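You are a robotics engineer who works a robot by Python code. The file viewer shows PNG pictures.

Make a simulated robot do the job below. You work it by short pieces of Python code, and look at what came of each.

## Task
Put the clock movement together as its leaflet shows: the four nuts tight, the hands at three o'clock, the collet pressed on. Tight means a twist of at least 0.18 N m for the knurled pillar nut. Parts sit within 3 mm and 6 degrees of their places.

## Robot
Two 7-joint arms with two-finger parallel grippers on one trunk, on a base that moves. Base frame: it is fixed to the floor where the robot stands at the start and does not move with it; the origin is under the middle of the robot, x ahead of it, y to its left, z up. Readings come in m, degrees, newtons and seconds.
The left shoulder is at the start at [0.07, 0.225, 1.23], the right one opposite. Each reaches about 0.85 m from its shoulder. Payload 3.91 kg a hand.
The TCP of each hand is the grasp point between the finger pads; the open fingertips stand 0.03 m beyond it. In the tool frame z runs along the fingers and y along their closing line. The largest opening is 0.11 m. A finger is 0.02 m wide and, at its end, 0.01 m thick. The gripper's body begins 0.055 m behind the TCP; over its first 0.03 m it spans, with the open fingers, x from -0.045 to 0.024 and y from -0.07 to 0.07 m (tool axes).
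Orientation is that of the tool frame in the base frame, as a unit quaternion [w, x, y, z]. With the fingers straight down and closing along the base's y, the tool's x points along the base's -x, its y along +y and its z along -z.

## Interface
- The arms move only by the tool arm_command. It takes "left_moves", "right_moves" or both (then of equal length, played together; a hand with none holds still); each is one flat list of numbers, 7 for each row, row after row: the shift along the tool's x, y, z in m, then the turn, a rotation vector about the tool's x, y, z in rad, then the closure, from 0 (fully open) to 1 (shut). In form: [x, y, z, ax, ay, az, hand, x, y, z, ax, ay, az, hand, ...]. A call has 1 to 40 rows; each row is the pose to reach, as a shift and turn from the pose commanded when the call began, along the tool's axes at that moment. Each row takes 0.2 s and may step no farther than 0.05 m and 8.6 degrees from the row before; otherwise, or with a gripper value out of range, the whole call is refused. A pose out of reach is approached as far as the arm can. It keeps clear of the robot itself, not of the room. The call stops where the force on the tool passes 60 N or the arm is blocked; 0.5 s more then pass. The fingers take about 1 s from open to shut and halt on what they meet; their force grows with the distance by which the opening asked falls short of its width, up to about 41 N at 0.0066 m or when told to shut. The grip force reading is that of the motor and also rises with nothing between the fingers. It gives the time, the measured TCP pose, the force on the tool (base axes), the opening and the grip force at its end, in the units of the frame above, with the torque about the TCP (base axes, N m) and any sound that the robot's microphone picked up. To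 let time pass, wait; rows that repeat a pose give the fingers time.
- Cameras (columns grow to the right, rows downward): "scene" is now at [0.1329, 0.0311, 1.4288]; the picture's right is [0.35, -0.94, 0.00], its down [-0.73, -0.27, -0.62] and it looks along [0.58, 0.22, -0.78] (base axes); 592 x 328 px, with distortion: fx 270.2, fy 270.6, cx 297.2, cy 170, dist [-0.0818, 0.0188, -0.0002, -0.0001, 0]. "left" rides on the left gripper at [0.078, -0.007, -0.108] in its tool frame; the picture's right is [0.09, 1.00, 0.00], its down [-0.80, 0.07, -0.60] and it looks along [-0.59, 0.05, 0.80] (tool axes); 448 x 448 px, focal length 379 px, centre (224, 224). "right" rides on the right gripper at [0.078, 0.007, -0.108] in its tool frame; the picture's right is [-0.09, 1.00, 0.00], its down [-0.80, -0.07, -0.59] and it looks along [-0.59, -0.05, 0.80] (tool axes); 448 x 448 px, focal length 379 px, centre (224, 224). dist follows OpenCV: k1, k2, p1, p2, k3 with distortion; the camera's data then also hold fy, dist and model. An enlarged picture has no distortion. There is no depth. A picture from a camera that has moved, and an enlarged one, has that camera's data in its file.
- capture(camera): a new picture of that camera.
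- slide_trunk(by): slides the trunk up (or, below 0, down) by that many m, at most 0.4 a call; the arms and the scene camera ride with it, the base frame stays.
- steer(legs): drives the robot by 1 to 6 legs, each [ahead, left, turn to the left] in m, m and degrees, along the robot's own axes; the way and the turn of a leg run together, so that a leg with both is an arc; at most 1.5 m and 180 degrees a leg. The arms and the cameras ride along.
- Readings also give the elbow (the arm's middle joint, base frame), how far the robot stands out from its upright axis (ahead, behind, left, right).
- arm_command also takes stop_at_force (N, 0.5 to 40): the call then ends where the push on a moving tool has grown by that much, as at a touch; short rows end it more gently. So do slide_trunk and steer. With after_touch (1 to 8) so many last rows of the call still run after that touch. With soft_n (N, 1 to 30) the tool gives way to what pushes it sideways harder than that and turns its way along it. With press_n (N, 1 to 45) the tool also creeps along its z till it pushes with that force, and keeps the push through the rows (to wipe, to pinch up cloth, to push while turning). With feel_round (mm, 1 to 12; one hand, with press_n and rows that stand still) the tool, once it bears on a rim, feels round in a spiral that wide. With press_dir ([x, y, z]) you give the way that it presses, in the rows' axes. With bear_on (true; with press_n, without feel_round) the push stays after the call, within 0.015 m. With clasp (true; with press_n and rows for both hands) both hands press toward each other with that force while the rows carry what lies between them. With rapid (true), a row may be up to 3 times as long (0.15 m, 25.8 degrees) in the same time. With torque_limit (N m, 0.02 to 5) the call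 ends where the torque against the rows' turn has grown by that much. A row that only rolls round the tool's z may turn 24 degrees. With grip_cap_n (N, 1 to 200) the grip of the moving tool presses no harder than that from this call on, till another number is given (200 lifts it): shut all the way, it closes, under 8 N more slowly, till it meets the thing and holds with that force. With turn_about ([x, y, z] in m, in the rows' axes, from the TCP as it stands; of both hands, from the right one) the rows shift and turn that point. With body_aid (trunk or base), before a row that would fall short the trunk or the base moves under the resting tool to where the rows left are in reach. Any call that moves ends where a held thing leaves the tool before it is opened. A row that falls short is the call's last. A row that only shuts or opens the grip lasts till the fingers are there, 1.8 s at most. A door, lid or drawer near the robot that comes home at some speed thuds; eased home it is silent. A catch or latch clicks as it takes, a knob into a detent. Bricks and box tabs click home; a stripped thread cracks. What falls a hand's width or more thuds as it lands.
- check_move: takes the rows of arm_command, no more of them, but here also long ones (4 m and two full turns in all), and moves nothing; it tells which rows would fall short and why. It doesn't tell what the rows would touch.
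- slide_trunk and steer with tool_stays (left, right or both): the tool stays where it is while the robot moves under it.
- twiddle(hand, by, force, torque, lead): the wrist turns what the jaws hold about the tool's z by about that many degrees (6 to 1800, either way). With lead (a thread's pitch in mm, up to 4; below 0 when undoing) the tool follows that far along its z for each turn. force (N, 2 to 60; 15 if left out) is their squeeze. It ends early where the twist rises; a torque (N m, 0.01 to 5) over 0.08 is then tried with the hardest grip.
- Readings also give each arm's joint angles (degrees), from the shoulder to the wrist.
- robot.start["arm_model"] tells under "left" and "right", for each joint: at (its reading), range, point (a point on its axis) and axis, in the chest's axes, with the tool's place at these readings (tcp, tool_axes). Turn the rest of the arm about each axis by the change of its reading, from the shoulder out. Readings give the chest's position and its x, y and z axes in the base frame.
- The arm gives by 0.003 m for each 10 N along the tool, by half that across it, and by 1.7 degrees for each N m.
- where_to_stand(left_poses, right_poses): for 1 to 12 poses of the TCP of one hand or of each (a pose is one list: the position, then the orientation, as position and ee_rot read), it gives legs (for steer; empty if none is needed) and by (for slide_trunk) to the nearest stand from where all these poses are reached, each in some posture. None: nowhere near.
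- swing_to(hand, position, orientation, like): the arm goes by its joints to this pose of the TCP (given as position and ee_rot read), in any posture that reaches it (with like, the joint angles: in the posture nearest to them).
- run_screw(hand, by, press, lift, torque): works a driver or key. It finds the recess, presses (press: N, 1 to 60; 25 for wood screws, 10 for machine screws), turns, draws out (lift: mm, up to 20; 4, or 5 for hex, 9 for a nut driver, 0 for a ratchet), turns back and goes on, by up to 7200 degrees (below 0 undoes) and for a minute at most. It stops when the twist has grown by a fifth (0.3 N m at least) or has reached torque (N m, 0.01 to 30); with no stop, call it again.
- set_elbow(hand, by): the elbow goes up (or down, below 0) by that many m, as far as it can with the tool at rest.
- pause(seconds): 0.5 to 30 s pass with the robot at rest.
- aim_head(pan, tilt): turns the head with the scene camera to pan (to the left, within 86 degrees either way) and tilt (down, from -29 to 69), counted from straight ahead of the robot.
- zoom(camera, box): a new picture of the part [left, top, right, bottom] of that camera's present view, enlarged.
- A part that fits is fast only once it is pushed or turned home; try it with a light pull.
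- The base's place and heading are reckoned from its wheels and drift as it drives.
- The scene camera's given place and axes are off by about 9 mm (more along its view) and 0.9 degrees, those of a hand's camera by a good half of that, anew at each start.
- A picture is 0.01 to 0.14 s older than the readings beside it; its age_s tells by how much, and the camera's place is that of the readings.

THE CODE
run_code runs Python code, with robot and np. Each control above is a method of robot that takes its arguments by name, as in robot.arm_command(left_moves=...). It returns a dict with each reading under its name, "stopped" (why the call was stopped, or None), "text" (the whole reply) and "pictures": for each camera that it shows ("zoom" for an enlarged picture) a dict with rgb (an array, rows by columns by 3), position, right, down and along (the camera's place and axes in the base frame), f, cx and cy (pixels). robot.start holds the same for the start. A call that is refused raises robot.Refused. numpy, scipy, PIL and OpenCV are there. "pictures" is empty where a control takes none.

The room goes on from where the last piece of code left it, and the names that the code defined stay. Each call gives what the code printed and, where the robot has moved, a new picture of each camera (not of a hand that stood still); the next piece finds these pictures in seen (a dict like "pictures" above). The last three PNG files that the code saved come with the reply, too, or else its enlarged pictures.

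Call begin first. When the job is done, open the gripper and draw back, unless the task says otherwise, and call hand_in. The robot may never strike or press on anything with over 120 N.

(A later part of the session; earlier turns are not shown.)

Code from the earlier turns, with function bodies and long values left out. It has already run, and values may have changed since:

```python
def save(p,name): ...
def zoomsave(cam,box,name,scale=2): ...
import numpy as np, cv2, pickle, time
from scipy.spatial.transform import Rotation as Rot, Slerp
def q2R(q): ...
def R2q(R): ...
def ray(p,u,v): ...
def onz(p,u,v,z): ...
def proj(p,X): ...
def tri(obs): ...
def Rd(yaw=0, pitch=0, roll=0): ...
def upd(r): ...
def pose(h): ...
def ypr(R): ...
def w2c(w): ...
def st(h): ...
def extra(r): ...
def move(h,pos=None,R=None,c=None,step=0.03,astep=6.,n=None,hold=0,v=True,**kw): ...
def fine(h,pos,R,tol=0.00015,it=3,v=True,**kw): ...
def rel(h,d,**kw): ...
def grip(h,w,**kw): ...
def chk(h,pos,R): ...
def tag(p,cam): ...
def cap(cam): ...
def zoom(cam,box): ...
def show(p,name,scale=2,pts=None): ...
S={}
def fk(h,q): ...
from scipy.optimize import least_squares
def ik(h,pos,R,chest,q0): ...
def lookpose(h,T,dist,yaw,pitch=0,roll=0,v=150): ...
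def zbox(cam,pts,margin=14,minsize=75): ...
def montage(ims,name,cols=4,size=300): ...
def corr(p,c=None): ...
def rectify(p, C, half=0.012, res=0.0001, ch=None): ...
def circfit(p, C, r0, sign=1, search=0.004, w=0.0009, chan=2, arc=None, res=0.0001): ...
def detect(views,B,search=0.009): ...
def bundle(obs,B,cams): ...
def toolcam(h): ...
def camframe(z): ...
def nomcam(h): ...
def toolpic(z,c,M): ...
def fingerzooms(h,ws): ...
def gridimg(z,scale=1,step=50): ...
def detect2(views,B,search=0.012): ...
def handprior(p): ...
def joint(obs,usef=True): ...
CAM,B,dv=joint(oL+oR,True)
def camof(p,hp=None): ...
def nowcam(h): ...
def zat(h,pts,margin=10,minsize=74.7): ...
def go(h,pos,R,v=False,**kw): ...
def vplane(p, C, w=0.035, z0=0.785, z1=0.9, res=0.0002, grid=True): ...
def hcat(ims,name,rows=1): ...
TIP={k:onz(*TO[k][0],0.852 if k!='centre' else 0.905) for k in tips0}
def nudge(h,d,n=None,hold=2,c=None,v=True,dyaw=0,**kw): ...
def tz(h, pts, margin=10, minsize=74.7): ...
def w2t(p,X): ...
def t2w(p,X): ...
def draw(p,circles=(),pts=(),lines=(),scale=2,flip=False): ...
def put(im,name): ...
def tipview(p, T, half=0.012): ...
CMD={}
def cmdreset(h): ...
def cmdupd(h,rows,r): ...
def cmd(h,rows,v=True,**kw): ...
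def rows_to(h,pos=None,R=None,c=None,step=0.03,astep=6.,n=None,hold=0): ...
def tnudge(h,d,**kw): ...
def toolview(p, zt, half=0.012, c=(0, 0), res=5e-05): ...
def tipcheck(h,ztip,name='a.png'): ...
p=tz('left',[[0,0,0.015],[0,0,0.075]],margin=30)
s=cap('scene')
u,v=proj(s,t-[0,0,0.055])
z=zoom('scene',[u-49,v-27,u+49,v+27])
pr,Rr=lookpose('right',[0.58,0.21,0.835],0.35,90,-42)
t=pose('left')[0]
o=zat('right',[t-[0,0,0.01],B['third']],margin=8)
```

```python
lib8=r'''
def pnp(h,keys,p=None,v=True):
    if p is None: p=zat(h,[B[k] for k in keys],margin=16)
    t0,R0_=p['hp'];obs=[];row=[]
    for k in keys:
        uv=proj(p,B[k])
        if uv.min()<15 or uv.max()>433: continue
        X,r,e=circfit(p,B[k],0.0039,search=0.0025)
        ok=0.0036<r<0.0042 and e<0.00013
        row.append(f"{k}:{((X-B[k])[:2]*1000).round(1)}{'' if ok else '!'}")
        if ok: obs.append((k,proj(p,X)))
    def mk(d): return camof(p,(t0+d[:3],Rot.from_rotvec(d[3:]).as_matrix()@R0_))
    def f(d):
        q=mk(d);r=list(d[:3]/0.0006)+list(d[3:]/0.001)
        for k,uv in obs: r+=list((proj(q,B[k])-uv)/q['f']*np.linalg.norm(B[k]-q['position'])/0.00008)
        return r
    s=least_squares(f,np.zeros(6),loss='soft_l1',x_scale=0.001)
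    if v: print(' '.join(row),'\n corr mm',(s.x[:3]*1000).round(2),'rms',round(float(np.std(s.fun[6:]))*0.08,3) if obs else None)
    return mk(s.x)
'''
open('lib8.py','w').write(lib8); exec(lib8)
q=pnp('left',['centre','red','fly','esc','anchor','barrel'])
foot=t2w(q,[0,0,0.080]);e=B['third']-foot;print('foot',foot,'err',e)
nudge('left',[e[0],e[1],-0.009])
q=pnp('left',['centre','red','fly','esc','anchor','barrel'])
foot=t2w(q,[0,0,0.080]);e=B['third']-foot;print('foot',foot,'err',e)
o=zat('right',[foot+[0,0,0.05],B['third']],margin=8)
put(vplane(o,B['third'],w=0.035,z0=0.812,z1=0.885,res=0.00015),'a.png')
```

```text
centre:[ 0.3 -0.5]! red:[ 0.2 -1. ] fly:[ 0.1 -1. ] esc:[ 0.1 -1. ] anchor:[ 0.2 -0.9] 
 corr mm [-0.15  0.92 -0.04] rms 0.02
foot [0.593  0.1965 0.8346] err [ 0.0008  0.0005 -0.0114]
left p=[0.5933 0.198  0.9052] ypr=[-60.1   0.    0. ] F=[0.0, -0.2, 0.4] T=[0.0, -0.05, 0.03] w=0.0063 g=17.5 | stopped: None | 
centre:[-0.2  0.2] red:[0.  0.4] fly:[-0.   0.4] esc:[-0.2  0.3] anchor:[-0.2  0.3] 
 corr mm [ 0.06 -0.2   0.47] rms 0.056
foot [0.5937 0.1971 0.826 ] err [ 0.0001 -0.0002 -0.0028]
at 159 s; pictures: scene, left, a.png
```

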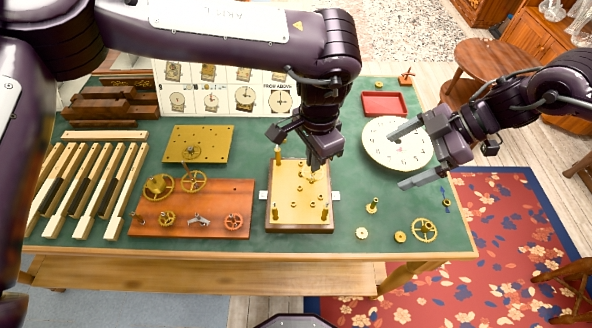

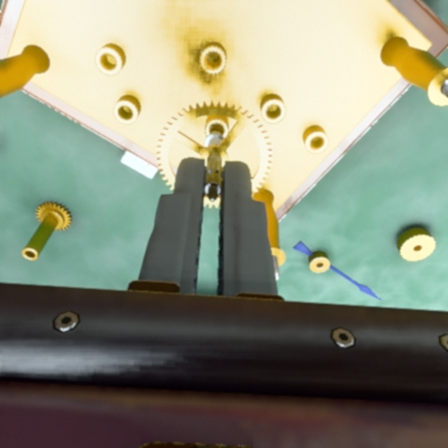

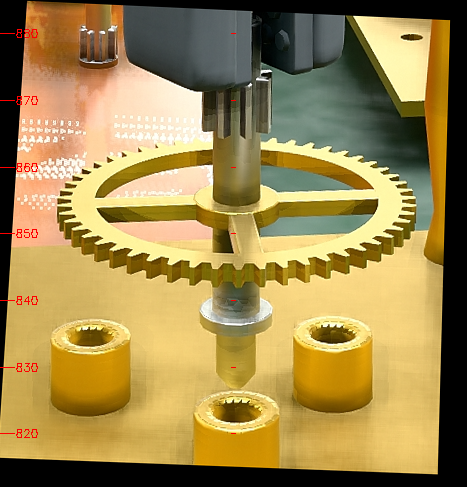

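```python
def side(k,name='a.png',w=0.035,z0=0.812,z1=0.885,res=0.00015):
    C=B[k] if isinstance(k,str) else np.array(k)
    o=zat('right',[[C[0]-w,C[1],z0],[C[0]+w,C[1],z1]],margin=3)
    im=vplane(o,C,w=w,z0=z0,z1=z1,res=res)
    if name: put(im,name)
    return im
nudge('left',[0,0,-0.016],n=16,stop_at_force=4)
upd(robot.pause(seconds=0.5));print(st('left'))
side('third');
```

```text
left p=[0.5927 0.1976 0.8912] ypr=[-60.1   0.    0. ] F=[0.2, 0.1, -0.5] T=[0.01, -0.03, 0.0] w=0.0063 g=17.4 | stopped: stopped in row 17 (left hand): the force on the tool changed by as much as was asked; the commanded pose now lies on the row's line, as far along as the tool got | stopped in row 17 (left hand): the force on the tool changed by as much as was asked; the commanded pose now lies on the row's line, as far along as the tool got
left p=[0.5927 0.1976 0.8912] ypr=[-60.1   0.    0. ] F=[0.2, -0.3, 0.7] T=[-0.02, 0.0, 0.02] w=0.0063 g=17.5
at 163 s; pictures: scene, left, a.png
```

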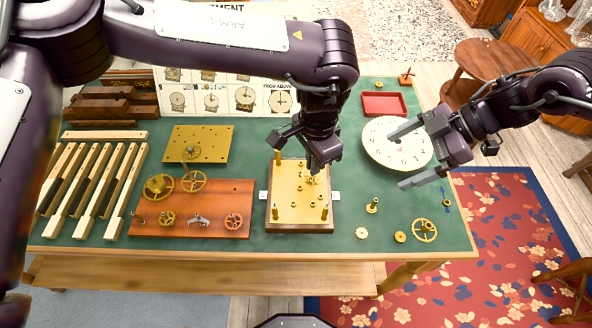

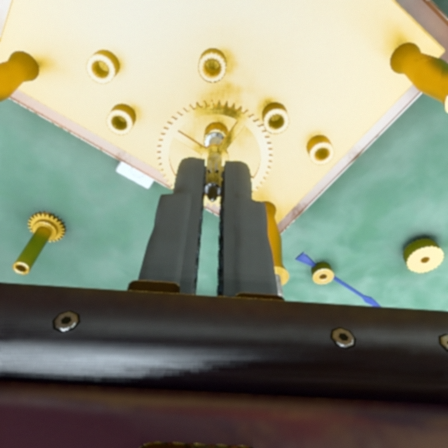

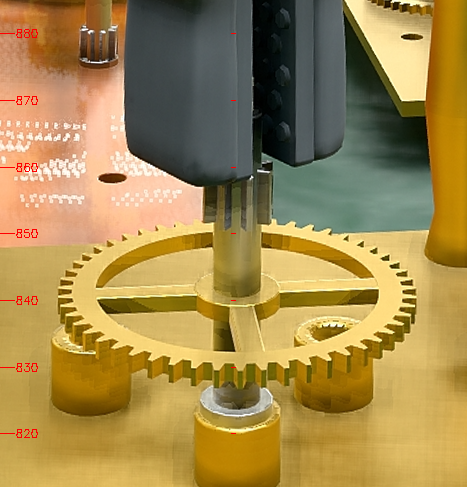

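```python
def release(h='left',w=0.016,up=0.03):
    grip(h,w,v=False); upd(robot.pause(seconds=0.5))
    nudge(h,[0,0,up],v=False,stop_at_force=6)
def approach(k,yaw,zt,h='left',zsafe=0.965):
    p0=pose(h)[0]
    move(h,[p0[0],p0[1],max(zsafe,p0[2])],None,v=False)
    if go(h,[*TIP[k][:2],zsafe],Rd(yaw),c=w2c(0.028)) is None: return
    if go(h,[*TIP[k][:2],zt+0.03],Rd(yaw),step=0.015) is None: return
    move(h,[*TIP[k][:2],zt],Rd(yaw),step=0.006,hold=2,stop_at_force=4)
    return tipcheck(h,TIP[k][2],'b.png')
release()
side('third')
p=approach('barrel',-60,0.857)
```

```text
left p=[0.5815 0.5645 0.8577] ypr=[-60.26   0.16   0.04] F=[-0.1, 0.6, 0.6] T=[0.02, -0.02, 0.0] w=0.0283 g=0.1 | stopped: None | 
hand [0.582  0.5651 0.8572] zt 0.0097
at 176 s; pictures: scene, left, a.png, b.png
```

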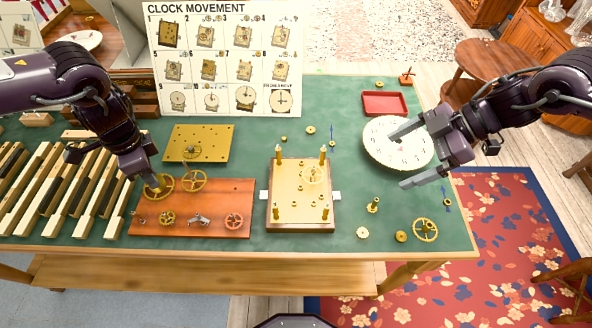

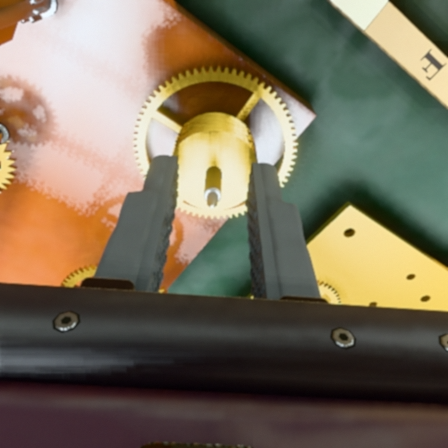

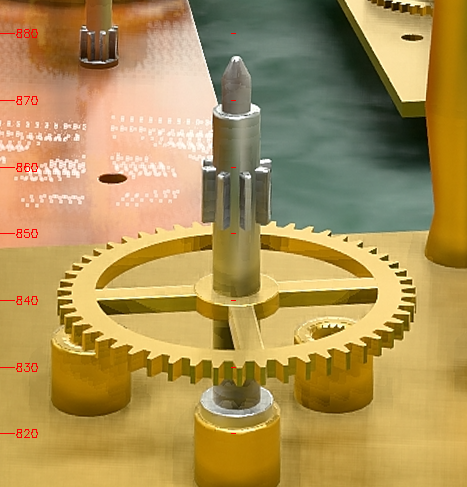

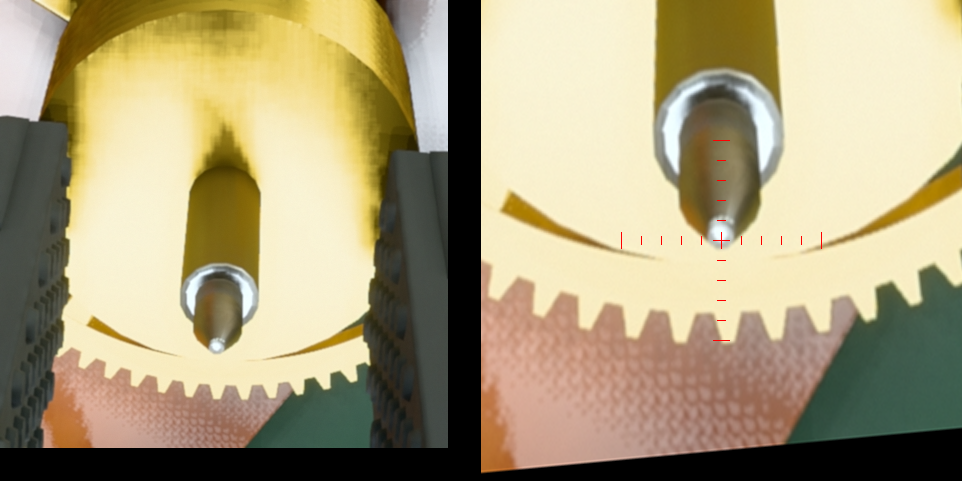

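```python
HELD={}
def grab(k,xoff,h='left',force=18):
    zg=handprior(cap(h))[0][2]
    cmd(h,[0,0,0,0,0,0,1.0],grip_cap_n=force); upd(robot.pause(seconds=0.8))
    HELD['foot']=np.array([xoff,0,zg-0.7828]); HELD['zg']=zg
    r=nudge(h,[0,0,0.02],n=5,stop_at_force=8)
    return r
def carry(k,yaw,keys,h='left',zsafe=1.0,above=0.035):
    p0=CMD[h][0]
    move(h,[p0[0],p0[1],zsafe],None,v=False,step=0.02)
    R=Rd(yaw); T=B[k]-R.apply(HELD['foot'])
    if go(h,[*T[:2],zsafe],R,step=0.025) is None: return
    if go(h,T+[0,0,above],R,step=0.015,v=True) is None: return
    return align(k,keys,0,h)
def align(k,keys,dz,h='left'):
    q=pnp(h,keys); foot=t2w(q,HELD['foot']); e=B[k]-foot; print('foot',foot,'err mm',(e*1000).round(2)); return e
grab('barrel',0.0004,force=24)
e=carry('barrel',-60,['centre','red','fly','esc','anchor'],above=0.03)
side('barrel',w=0.05,z1=0.91);
```

```text
left p=[0.5813 0.5644 0.858 ] ypr=[-60.26   0.04  -0.16] F=[0.3, 0.7, 0.2] T=[0.0, 0.01, 0.01] w=0.0065 g=35.3 | stopped: None | 
left p=[0.5816 0.5653 0.8779] ypr=[-60.26   0.04  -0.16] F=[0.3, 0.3, -1.2] T=[0.02, -0.01, 0.0] w=0.0064 g=35.2 | stopped: None | 
left p=[0.5319 0.2372 0.926 ] ypr=[-59.85  -0.2    0.11] F=[-0.6, -0.2, -0.6] T=[0.02, 0.0, -0.01] w=0.0064 g=35.6 | stopped: None | 
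centre:[-0.2  0.2]! red:[2.3 2.9]! fly:[3.7 3.2]! esc:[-0.6 -0.2] anchor:[-0.8  0.1] 
 corr mm [0.46 0.18 0.28] rms 0.082
foot [0.5328 0.2377 0.8524] err mm [ -0.83   1.01 -29.15]
at 187 s; pictures: scene, left, a.png
```

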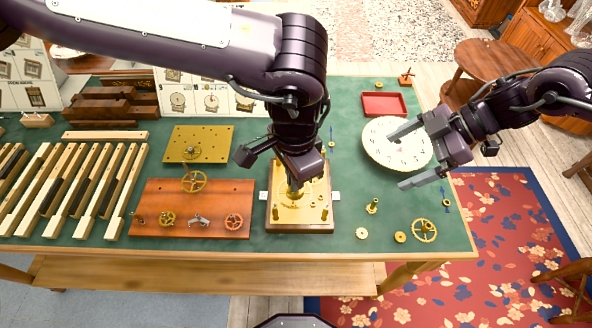

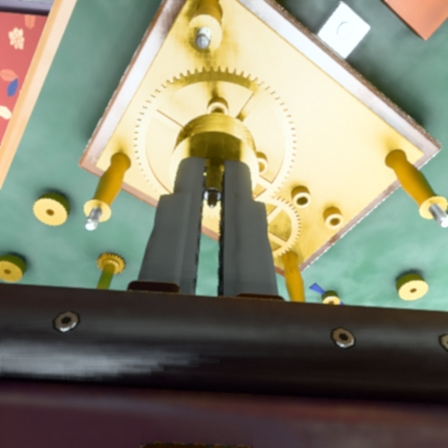

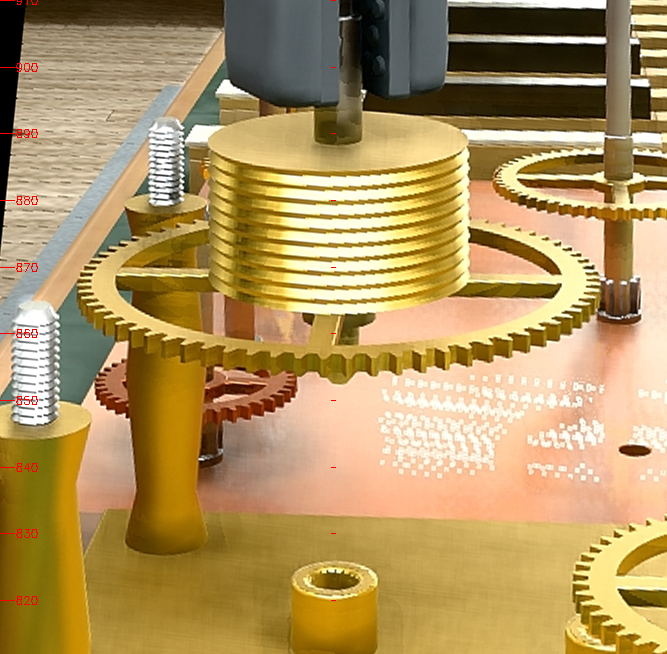

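```python
def seat(k,keys,e,h='left',maxerr=0.0013):
    r=nudge(h,[e[0],e[1],e[2]+0.003],n=int(max(2,abs(e[2])/0.003)),stop_at_force=4)
    if r['stopped']: return
    e=align(k,keys,0,h)
    if np.hypot(*e[:2])>maxerr:
        nudge(h,[e[0],e[1],0]); e=align(k,keys,0,h)
        if np.hypot(*e[:2])>maxerr: print('not aligned'); return
    r=nudge(h,[e[0]*0.5,e[1]*0.5,e[2]-0.013],n=14,stop_at_force=4)
    upd(robot.pause(seconds=0.5)); print(st(h),'rise',round(pose(h)[0][2]-HELD['zg'],4))
seat('barrel',['esc','anchor'],e)
side('barrel',w=0.05);
```

```text
left p=[0.533  0.2379 0.9019] ypr=[-59.84   0.06   0.1 ] F=[0.5, -0.5, -2.2] T=[0.0, 0.0, 0.03] w=0.0064 g=35.4 | stopped: None | 
esc:[ 1.1 -0.3] anchor:[ 1.2 -0.3] 
 corr mm [-0.83  0.11 -0.38] rms 0.013
foot [0.5319 0.2389 0.8266] err mm [ 0.01 -0.14 -3.38]
left p=[0.5331 0.2383 0.8977] ypr=[-59.84   0.06   0.1 ] F=[0.5, 0.8, -1.4] T=[-0.01, 0.03, -0.02] w=0.0064 g=34.9 | stopped: stopped in row 6 (left hand): the force on the tool changed by as much as was asked; the commanded pose now lies on the row's line, as far along as the tool got | stopped in row 6 (left hand): the force on the tool changed by as much as was asked; the commanded pose now lies on the row's line, as far along as the tool got
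left p=[0.5331 0.2382 0.8977] ypr=[-59.85  -0.04   0.16] F=[0.4, -0.2, -2.3] T=[-0.01, 0.05, 0.01] w=0.0064 g=35.6 rise 0.0405
at 192 s; pictures: scene, left, a.png
```

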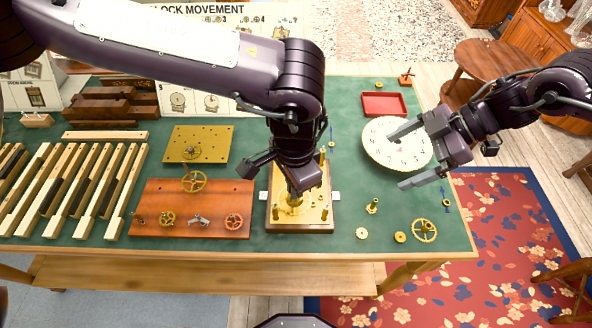

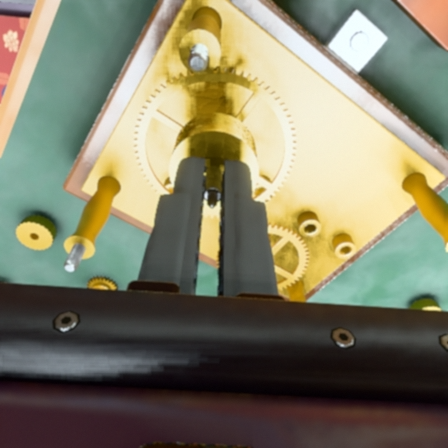

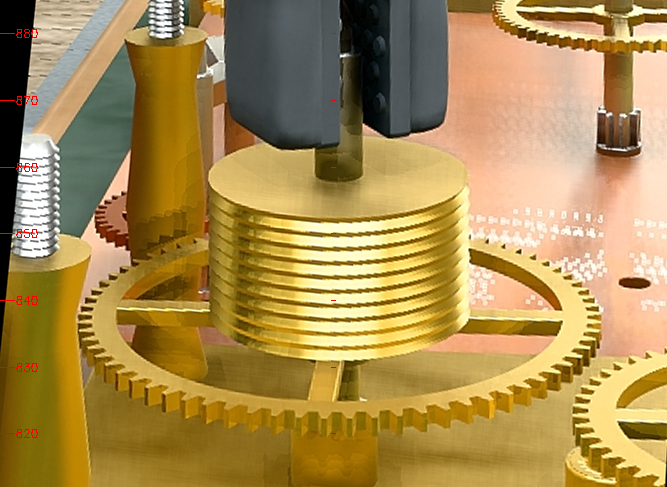

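```python
nudge('left',[-0.0009,0,0.001])
e=align('barrel',['esc','anchor'],0)
a1=side('barrel',None,w=0.03,z1=0.87)
nudge('left',[0,0,-0.014],n=14,stop_at_force=6)
upd(robot.pause(seconds=0.5)); print(st('left'),'rise',round(pose('left')[0][2]-HELD['zg'],4))
hcat([a1,side('barrel',None,w=0.03,z1=0.87)],'a.png')
```

```text
left p=[0.5319 0.2383 0.8977] ypr=[-59.85  -0.04   0.16] F=[0.0, 0.3, -1.5] T=[-0.02, -0.03, 0.03] w=0.0064 g=35.1 | stopped: None | 
esc:[ 1.  -0.4] anchor:[ 1.2 -0.4] 
 corr mm [-0.61  0.15 -0.6 ] rms 0.004
foot [0.5311 0.2387 0.8229] err mm [0.82 0.02 0.38]
left p=[0.532  0.2386 0.887 ] ypr=[-59.85  -0.04   0.16] F=[0.3, 0.4, -1.9] T=[0.01, -0.01, 0.0] w=0.0064 g=35.2 | stopped: stopped in row 14 (left hand): the force on the tool changed by as much as was asked; the commanded pose now lies on the row's line, as far along as the tool got | stopped in row 14 (left hand): the force on the tool changed by as much as was asked; the commanded pose now lies on the row's line, as far along as the tool got
left p=[0.5324 0.2382 0.8871] ypr=[-59.85  -0.1    0.06] F=[0.0, 0.4, -1.2] T=[0.03, 0.06, -0.01] w=0.0064 g=35.7 rise 0.0299
at 197 s; pictures: scene, left, a.png
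```

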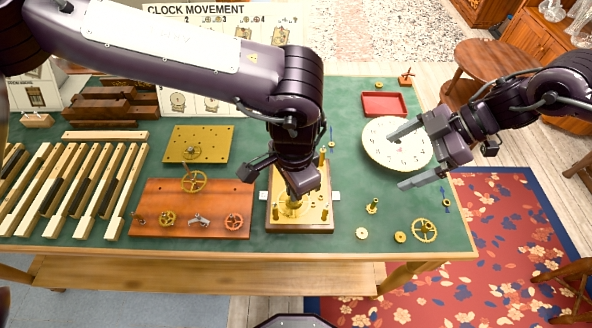

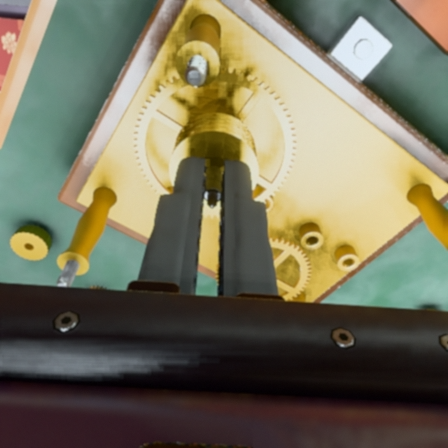

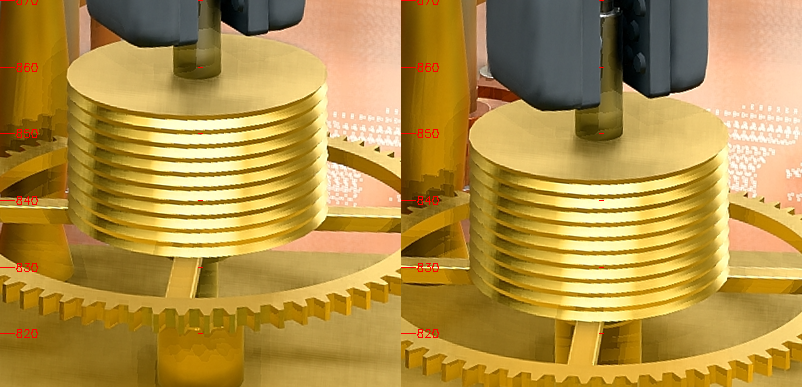

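```python
_cmd_extra=extra
def extra(r):
    return ' | '.join(x for x in _cmd_extra(r).split(' | ') if not x.startswith('stopped in row'))
release()
side('barrel',w=0.05)
p=approach('esc',-126,0.8565,zsafe=0.97)
```

```text
left p=[0.4922 0.5106 0.8571] ypr=[-125.85    0.26   -0.25] F=[-1.0, -0.6, 0.4] T=[0.0, -0.01, 0.02] w=0.0284 g=0.1 | stopped: None | 
hand [0.492  0.5111 0.857 ] zt 0.0095
at 209 s; pictures: scene, left, a.png, b.png
```

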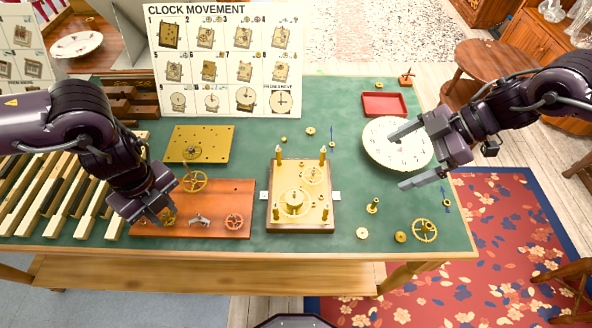

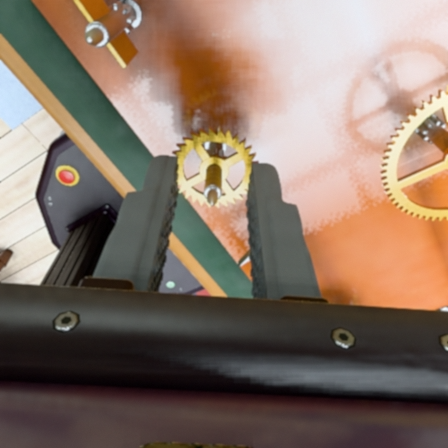

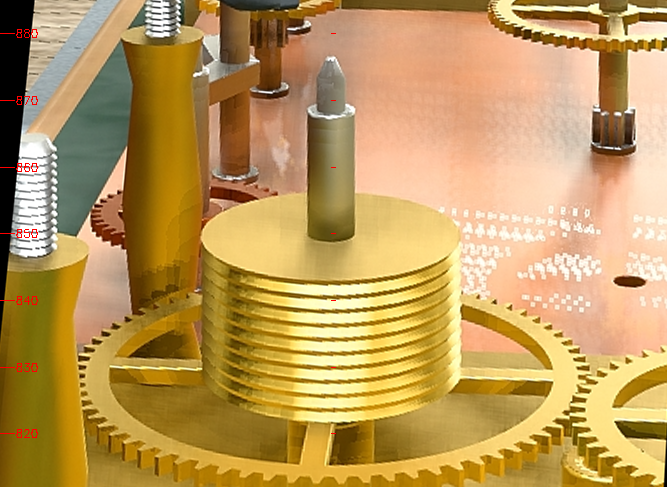

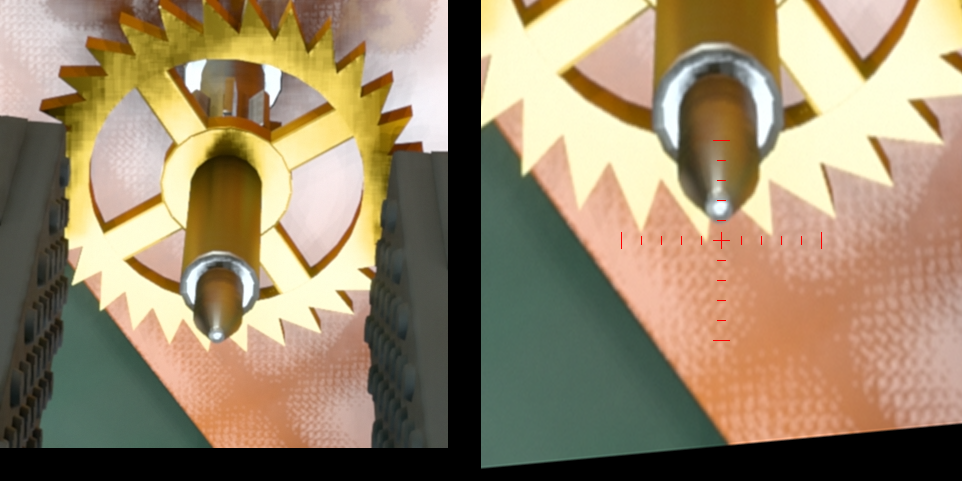

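```python
grab('esc',0.0017,force=18)
e=carry('esc',-126,['centre','red','fly','esc','anchor'],above=0.024,zsafe=0.985)
p=tz('left',[[0,0,0.01],[0,0,0.10]],margin=25)
hcat([side('esc',None,z1=0.90),np.asarray(p['rgb'])],'a.png')
```

```text
left p=[0.4923 0.5111 0.8571] ypr=[-126.      0.1     0.31] F=[2.3, 1.0, 0.4] T=[0.04, -0.03, 0.04] w=0.0054 g=38.1 | stopped: None | 
left p=[0.4928 0.5115 0.8764] ypr=[-126.      0.1     0.31] F=[-0.6, -0.4, 0.9] T=[-0.01, 0.0, -0.01] w=0.0061 g=17.6 | stopped: None | 
left p=[0.6152 0.2206 0.9243] ypr=[-126.1     0.21   -0.15] F=[-0.4, 0.5, 0.1] T=[0.01, -0.01, 0.01] w=0.0061 g=18.1 | stopped: None | 
centre:[ 0.2 -0.2] red:[ 0.3 -0.2] fly:[-1.6  2. ]! esc:[ 0.3 -0.2] anchor:[ 0.4 -0.1] 
 corr mm [-0.37  0.09 -0.17] rms 0.032
foot [0.6152 0.2226 0.8501] err mm [ -3.19  -0.53 -26.89]
at 220 s; pictures: scene, left, a.png
```

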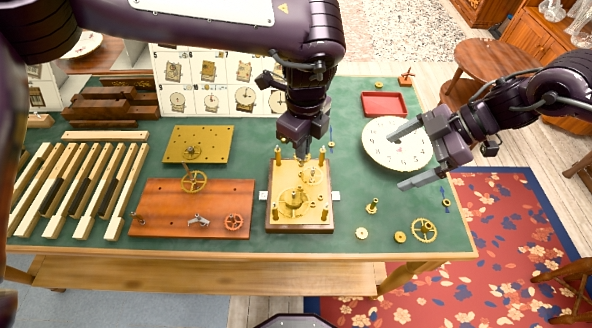

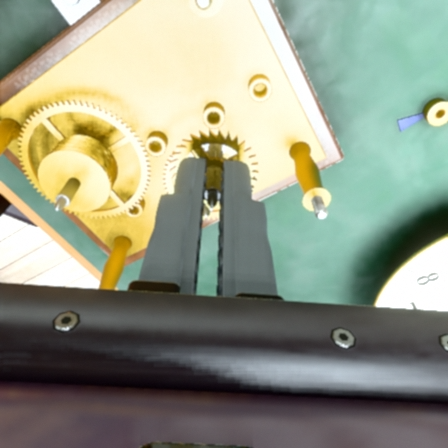

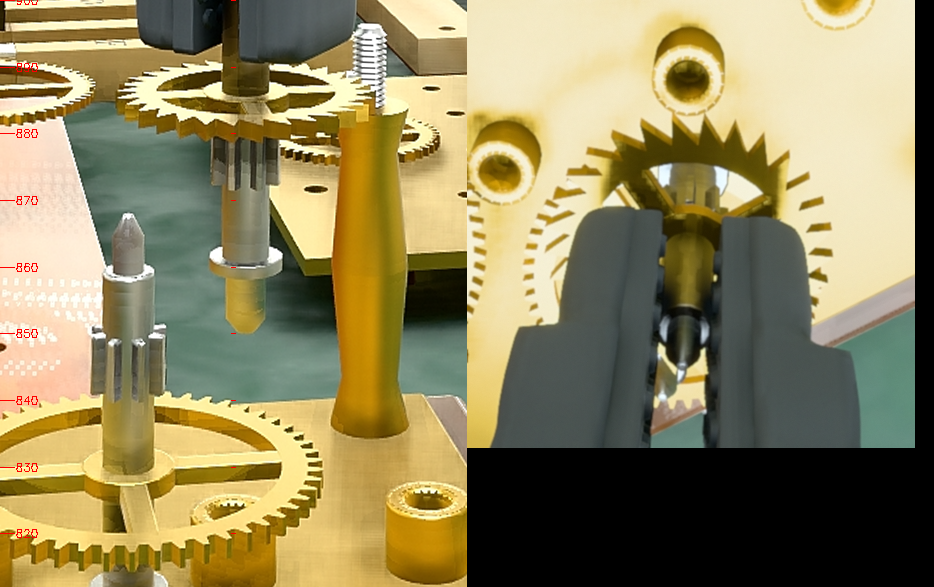

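```python
zt=HELD['zg']-0.8476
p=tz('left',[[0,0,0.01],[0,0,0.06]],margin=20)
hcat([toolview(p,zt),toolview(p,HELD['zg']-0.8215),np.asarray(p['rgb'])],'a.png')
print(p['hp'][0],ypr(Rot.from_matrix(p['hp'][1])))
```

```text
[0.6146 0.2207 0.9245] [-126.0659    0.2118   -0.2476]
at 220 s; pictures: a.png
```

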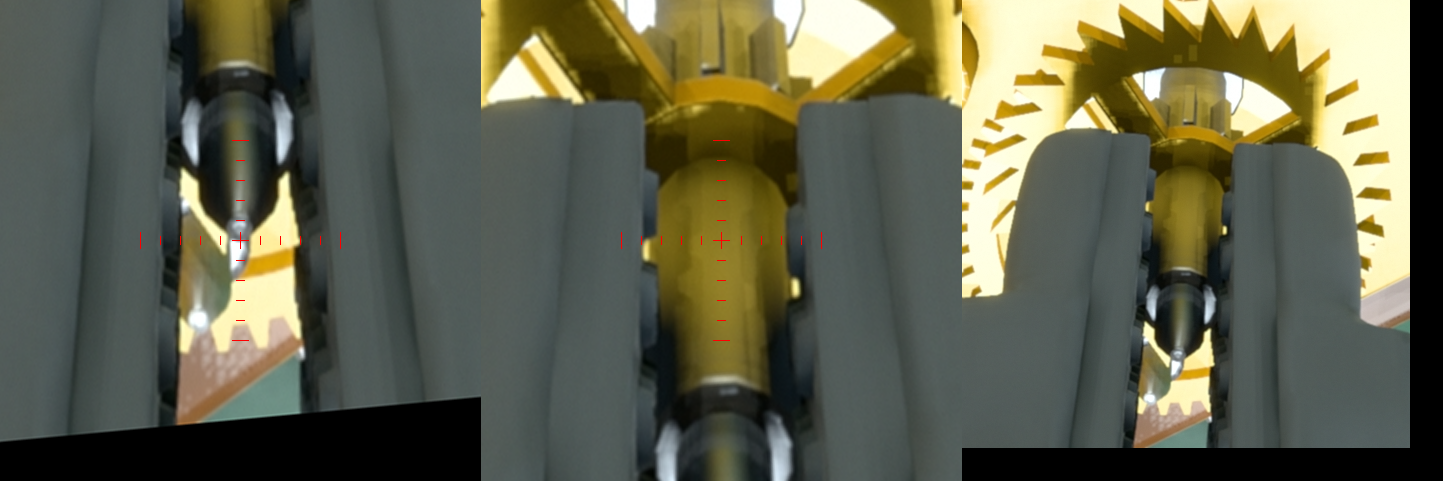

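```python
HELD['foot'][0]=-0.0001
KE=['centre','red','esc','anchor']
e=align('esc',KE,0)
nudge('left',[e[0],e[1],-0.006],n=3)
e=align('esc',KE,0)
nudge('left',[e[0],e[1],e[2]+0.004],n=8,stop_at_force=3)
e=align('esc',['centre','anchor'],0)
p=tz('left',[[0,0,0.01],[0,0,0.10]],margin=25)
hcat([side('esc',None,w=0.035,z1=0.875,res=0.0001),np.asarray(p['rgb'])],'a.png')
```

```text
centre:[ 0.2 -0.2] red:[ 0.3 -0.2] esc:[ 0.3 -0.2] anchor:[ 0.4 -0.1] 
 corr mm [-0.36  0.11 -0.16] rms 0.034
foot [0.6141 0.2211 0.8501] err mm [ -2.14   0.91 -26.9 ]
left p=[0.6105 0.2218 0.9173] ypr=[-126.1     0.26   -0.25] F=[-0.8, 0.1, -0.1] T=[-0.02, -0.04, 0.0] w=0.0061 g=17.9 | stopped: None | 
centre:[-0.9  0.6] red:[-0.8  0.5] esc:[-0.9  0.7] anchor:[-0.9  0.7] 
 corr mm [ 0.86 -0.62  0.02] rms 0.037
foot [0.6109 0.2218 0.8436] err mm [  1.11   0.21 -20.34]
left p=[0.612  0.2222 0.9013] ypr=[-126.1     0.21   -0.15] F=[0.5, -1.2, -0.8] T=[0.0, -0.03, -0.02] w=0.0061 g=17.7 | stopped: None | 
centre:[-0.4  0.1] anchor:[-0.4  0.3] 
 corr mm [ 0.39 -0.16  0.08] rms 0.054
foot [0.6118 0.2222 0.8273] err mm [ 0.14 -0.16 -4.03]
at 224 s; pictures: scene, left, a.png
```

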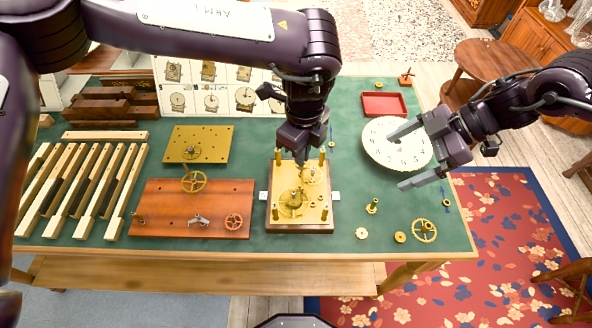

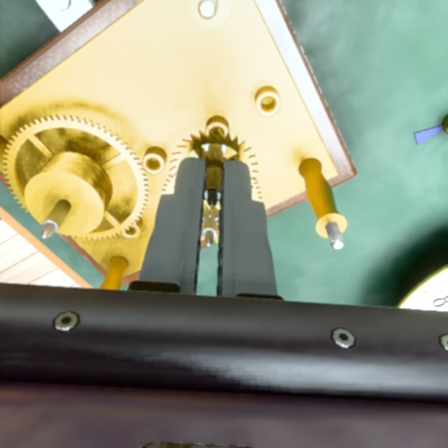

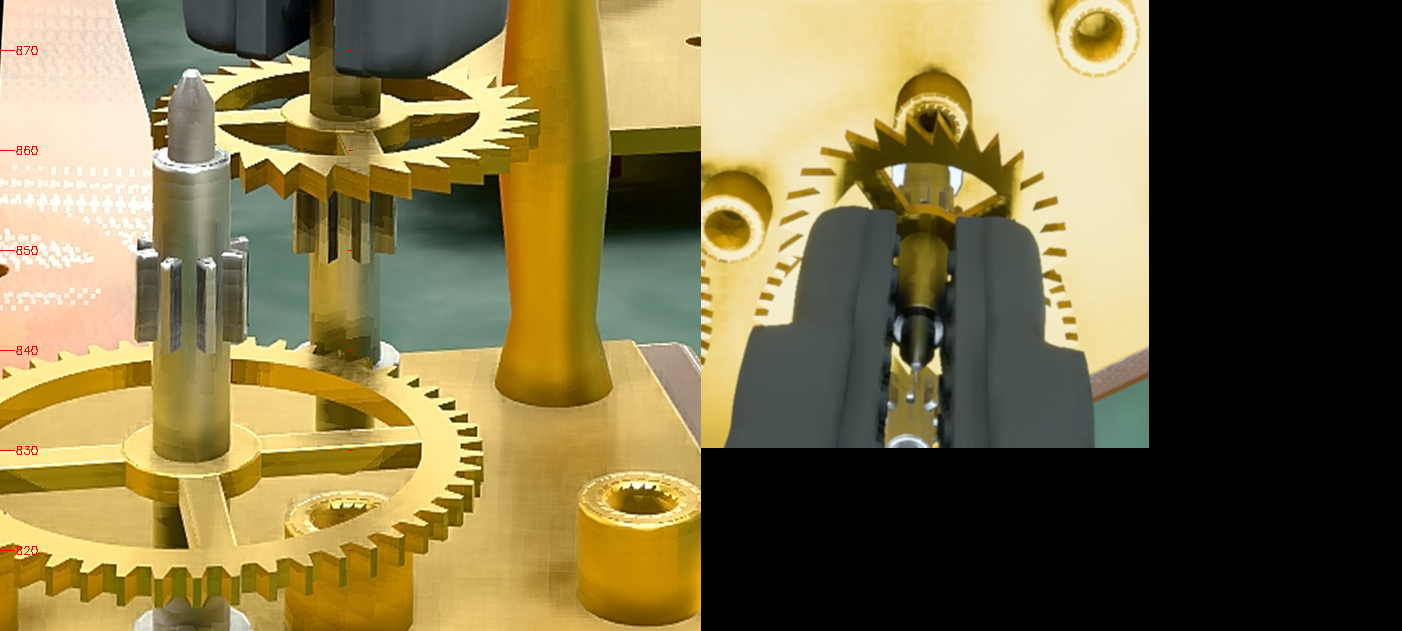

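```python
def down(dx=0,dy=0,dz=-0.018,f=5,h='left'):
    r=nudge(h,[dx,dy,dz],n=int(abs(dz)/0.001),stop_at_force=f,v=False)
    upd(robot.pause(seconds=0.5)); rise=pose(h)[0][2]-HELD['zg']; print(st(h),'rise',round(rise,4)); return rise
rise=down(0.0004,0)
a1=side('esc',None)
if rise<0.0315:
    release(); hcat([a1,side('esc',None)],'a.png')
    p=approach('red',-120,0.857,zsafe=0.96)
else: put(a1,'a.png')
```

```text
left p=[0.6132 0.2219 0.8866] ypr=[-126.1     0.21   -0.15] F=[0.2, -1.0, 1.4] T=[-0.03, -0.02, -0.01] w=0.0061 g=17.3 | stopped: stopped in row 18 (left hand): the force on the tool changed by as much as was asked; the commanded pose now lies on the row's line, as far along as the tool got | 
left p=[0.6131 0.2219 0.8866] ypr=[-126.1     0.21   -0.15] F=[0.8, -1.1, 0.7] T=[-0.03, -0.01, 0.01] w=0.0061 g=17.4 rise 0.0296
left p=[0.4942 0.3686 0.8587] ypr=[-120.      0.21   -0.14] F=[0.0, -0.1, 0.4] T=[0.01, 0.01, 0.01] w=0.0281 g=0.1 | stopped: None | 
hand [0.4937 0.3692 0.8576] zt 0.0099
at 239 s; pictures: scene, left, a.png, b.png
```

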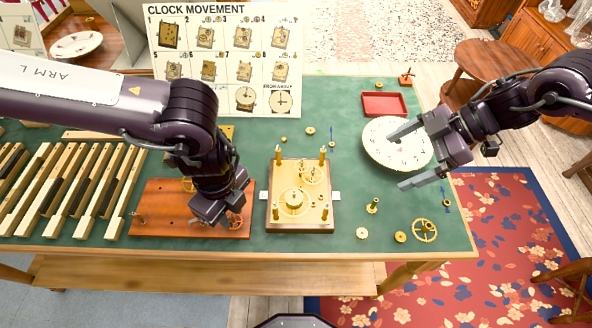

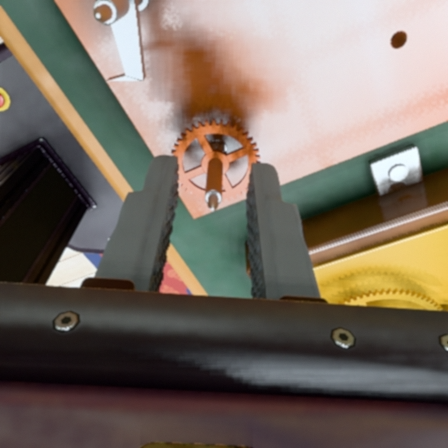

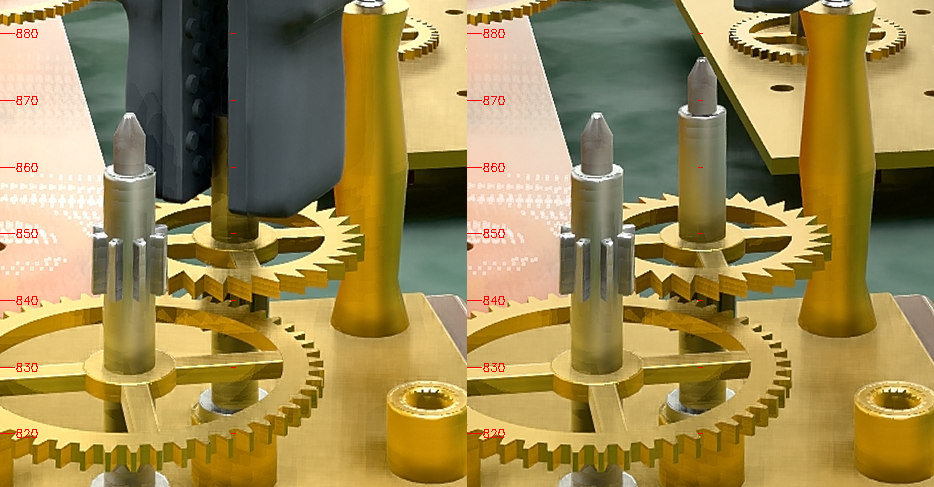

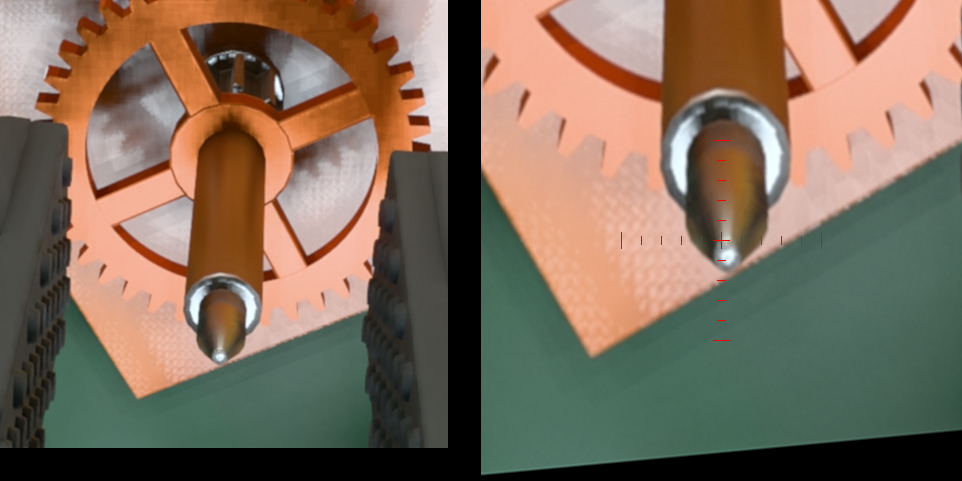

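```python
def inhand(k,zhub,h='left',ztip=0.8476,**kw):
    p=tz(h,[[0,0,0.01],[0,0,0.10]],margin=25);p2=tz(h,[[0,0,0.01],[0,0,0.06]],margin=20)
    hcat([side(k,None,z1=0.895,**kw),toolview(p2,HELD['zg']-ztip,half=0.011),toolview(p2,HELD['zg']-zhub,half=0.011),np.asarray(p['rgb'])],'a.png')
grip('left',0.012,v=False)
grab('red',-0.0009,force=18)
e=carry('red',-120,['centre','red','fly'],above=0.022,zsafe=0.975)
inhand('red',0.811)
```

```text
left p=[0.4926 0.3688 0.8578] ypr=[-120.15   -0.45   -0.13] F=[0.2, -0.4, 0.9] T=[-0.09, 0.05, 0.02] w=0.0062 g=24.6 | stopped: None | 
left p=[0.4939 0.37   0.8769] ypr=[-120.15   -0.45   -0.13] F=[0.4, -0.1, 0.0] T=[-0.01, 0.0, 0.03] w=0.0061 g=25.0 | stopped: None | 
left p=[0.5331 0.1956 0.9211] ypr=[-119.74    0.17   -0.3 ] F=[-0.3, 0.6, -0.3] T=[0.0, 0.04, 0.02] w=0.0061 g=25.0 | stopped: None | 
centre:[0.  0.5] red:[-0.1  0.4]! fly:[0.  0.5] 
 corr mm [-0.02 -0.45  0.03] rms 0.007
foot [0.5324 0.1951 0.8452] err mm [ -0.36   0.62 -21.96]
at 249 s; pictures: scene, left, a.png
```

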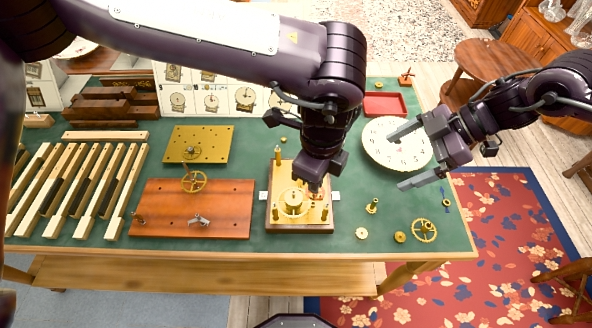

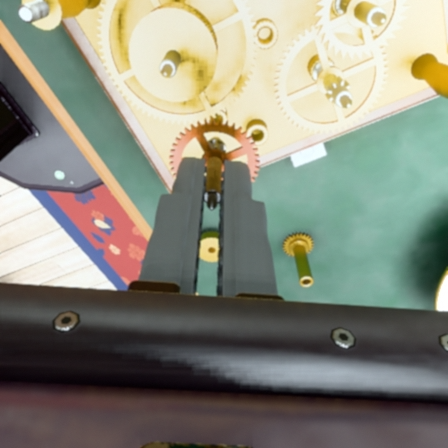

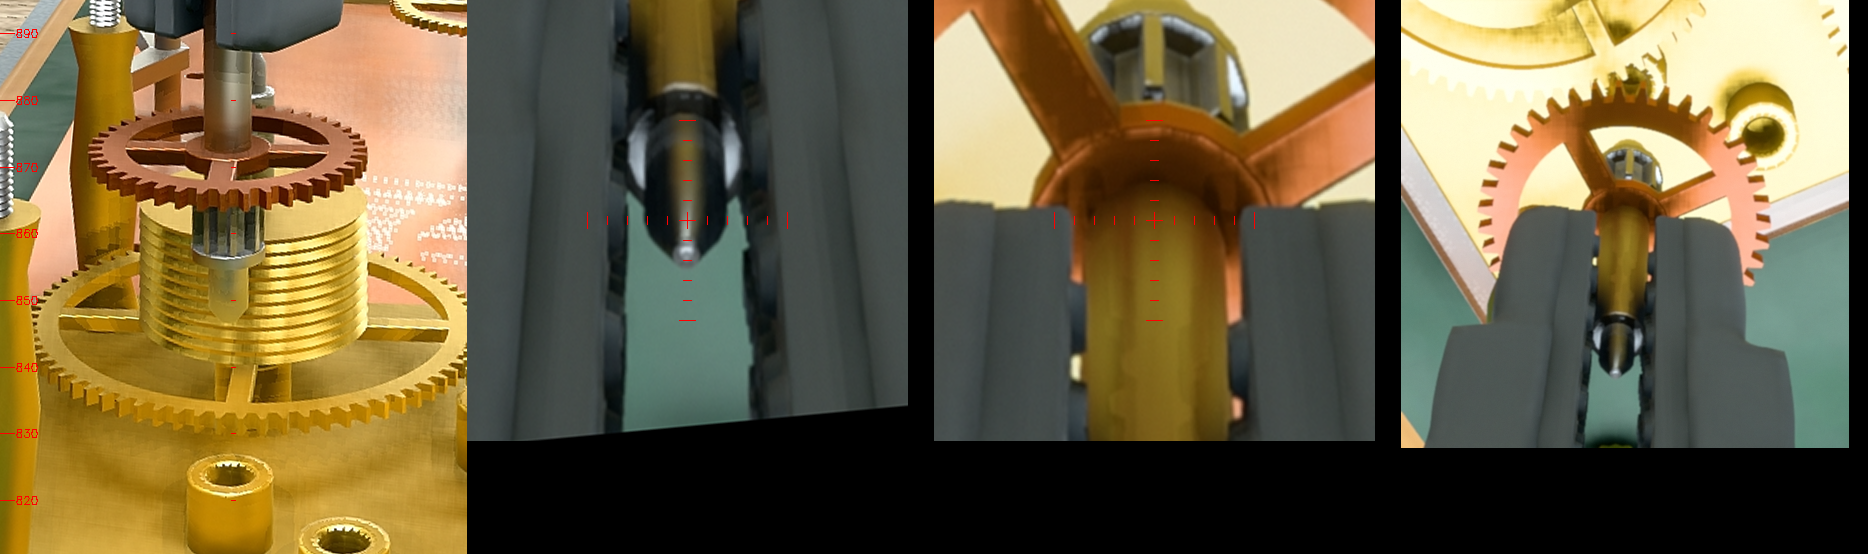

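```python
def lower(k,keys,h='left',gap=0.004,mid=True):
    e=align(k,keys,0,h)
    if mid:
        r=nudge(h,[e[0]*0.8,e[1]*0.8,-0.007],n=4,stop_at_force=3,v=False)
        if r['stopped']: return None
        e=align(k,keys,0,h)
    r=nudge(h,[e[0]*0.8,e[1]*0.8,e[2]+gap],n=8,stop_at_force=3,v=False)
    if r['stopped']: return None
    return align(k,keys,0,h)
HELD['foot'][0]=-0.0018
e=lower('red',['centre','fly'])
a0=side('red',None,w=0.02,z1=0.86,res=0.0001)
if e is not None and np.hypot(*e[:2])<0.001:
    rise=down(e[0]*.6,e[1]*.6)
hcat([a0,side('red',None)],'a.png')
```

```text
centre:[0.  0.5] fly:[0.  0.5] 
 corr mm [-0.02 -0.45  0.05] rms 0.012
foot [0.532  0.1943 0.8452] err mm [  0.09   1.4  -21.97]
centre:[-0.4  0.6] fly:[-0.5  0.7] 
 corr mm [ 0.44 -0.59  0.19] rms 0.041
foot [0.5318 0.1955 0.8382] err mm [  0.24   0.23 -14.98]
centre:[0.2 0. ] fly:[0.3 0.2] 
 corr mm [-0.21  0.04  0.35] rms 0.015
foot [0.5319 0.1973 0.8268] err mm [ 0.16 -1.55 -3.57]
at 253 s; pictures: scene, left, a.png
```

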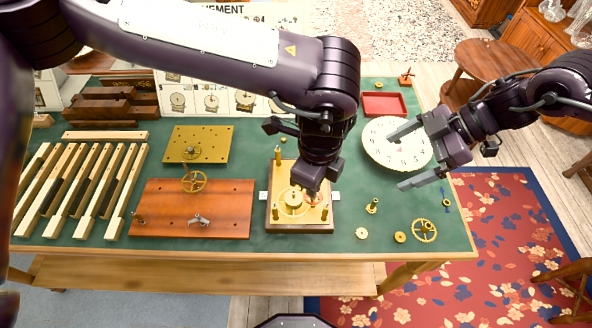

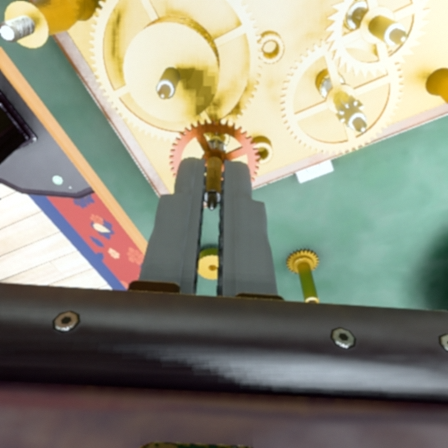

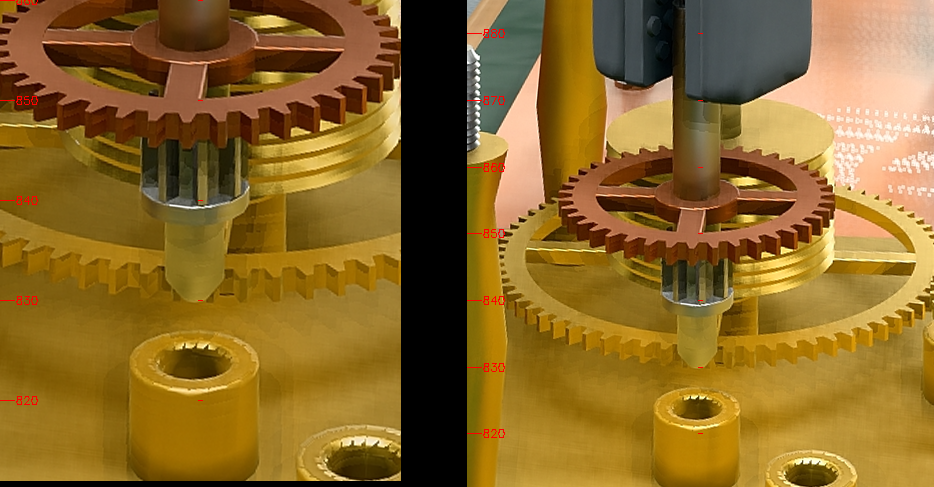

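```python
def settle(k,keys,h='left',tol=0.0005,n=5):
    e=align(k,keys,0,h)
    for i in range(n):
        if np.hypot(*e[:2])<tol: break
        dz=min(0,max(e[2]+0.001,-0.001))
        nudge(h,[e[0]*0.7,e[1]*0.7,dz],v=False); e=align(k,keys,0,h)
    return e
e=settle('red',['centre','fly'])
a0=side('red',None,w=0.02,z1=0.86,res=0.0001)
if np.hypot(*e[:2])<0.0007:
    rise=down(0,0,-0.016)
hcat([a0,side('red',None)],'a.png')
```

```text
centre:[0.2 0. ] fly:[0.3 0.2] 
 corr mm [-0.2   0.04  0.35] rms 0.014
foot [0.5319 0.1973 0.8268] err mm [ 0.15 -1.55 -3.57]
centre:[-0.5 -0.2] fly:[-0.5 -0. ] 
 corr mm [0.49 0.2  0.29] rms 0.023
foot [0.5318 0.1958 0.8259] err mm [ 0.26 -0.07 -2.69]
left p=[0.5328 0.1969 0.8879] ypr=[-119.74    0.17   -0.3 ] F=[0.6, 0.8, 3.8] T=[-0.04, -0.01, 0.03] w=0.0061 g=24.7 rise 0.0291
at 258 s; pictures: scene, left, a.png
```

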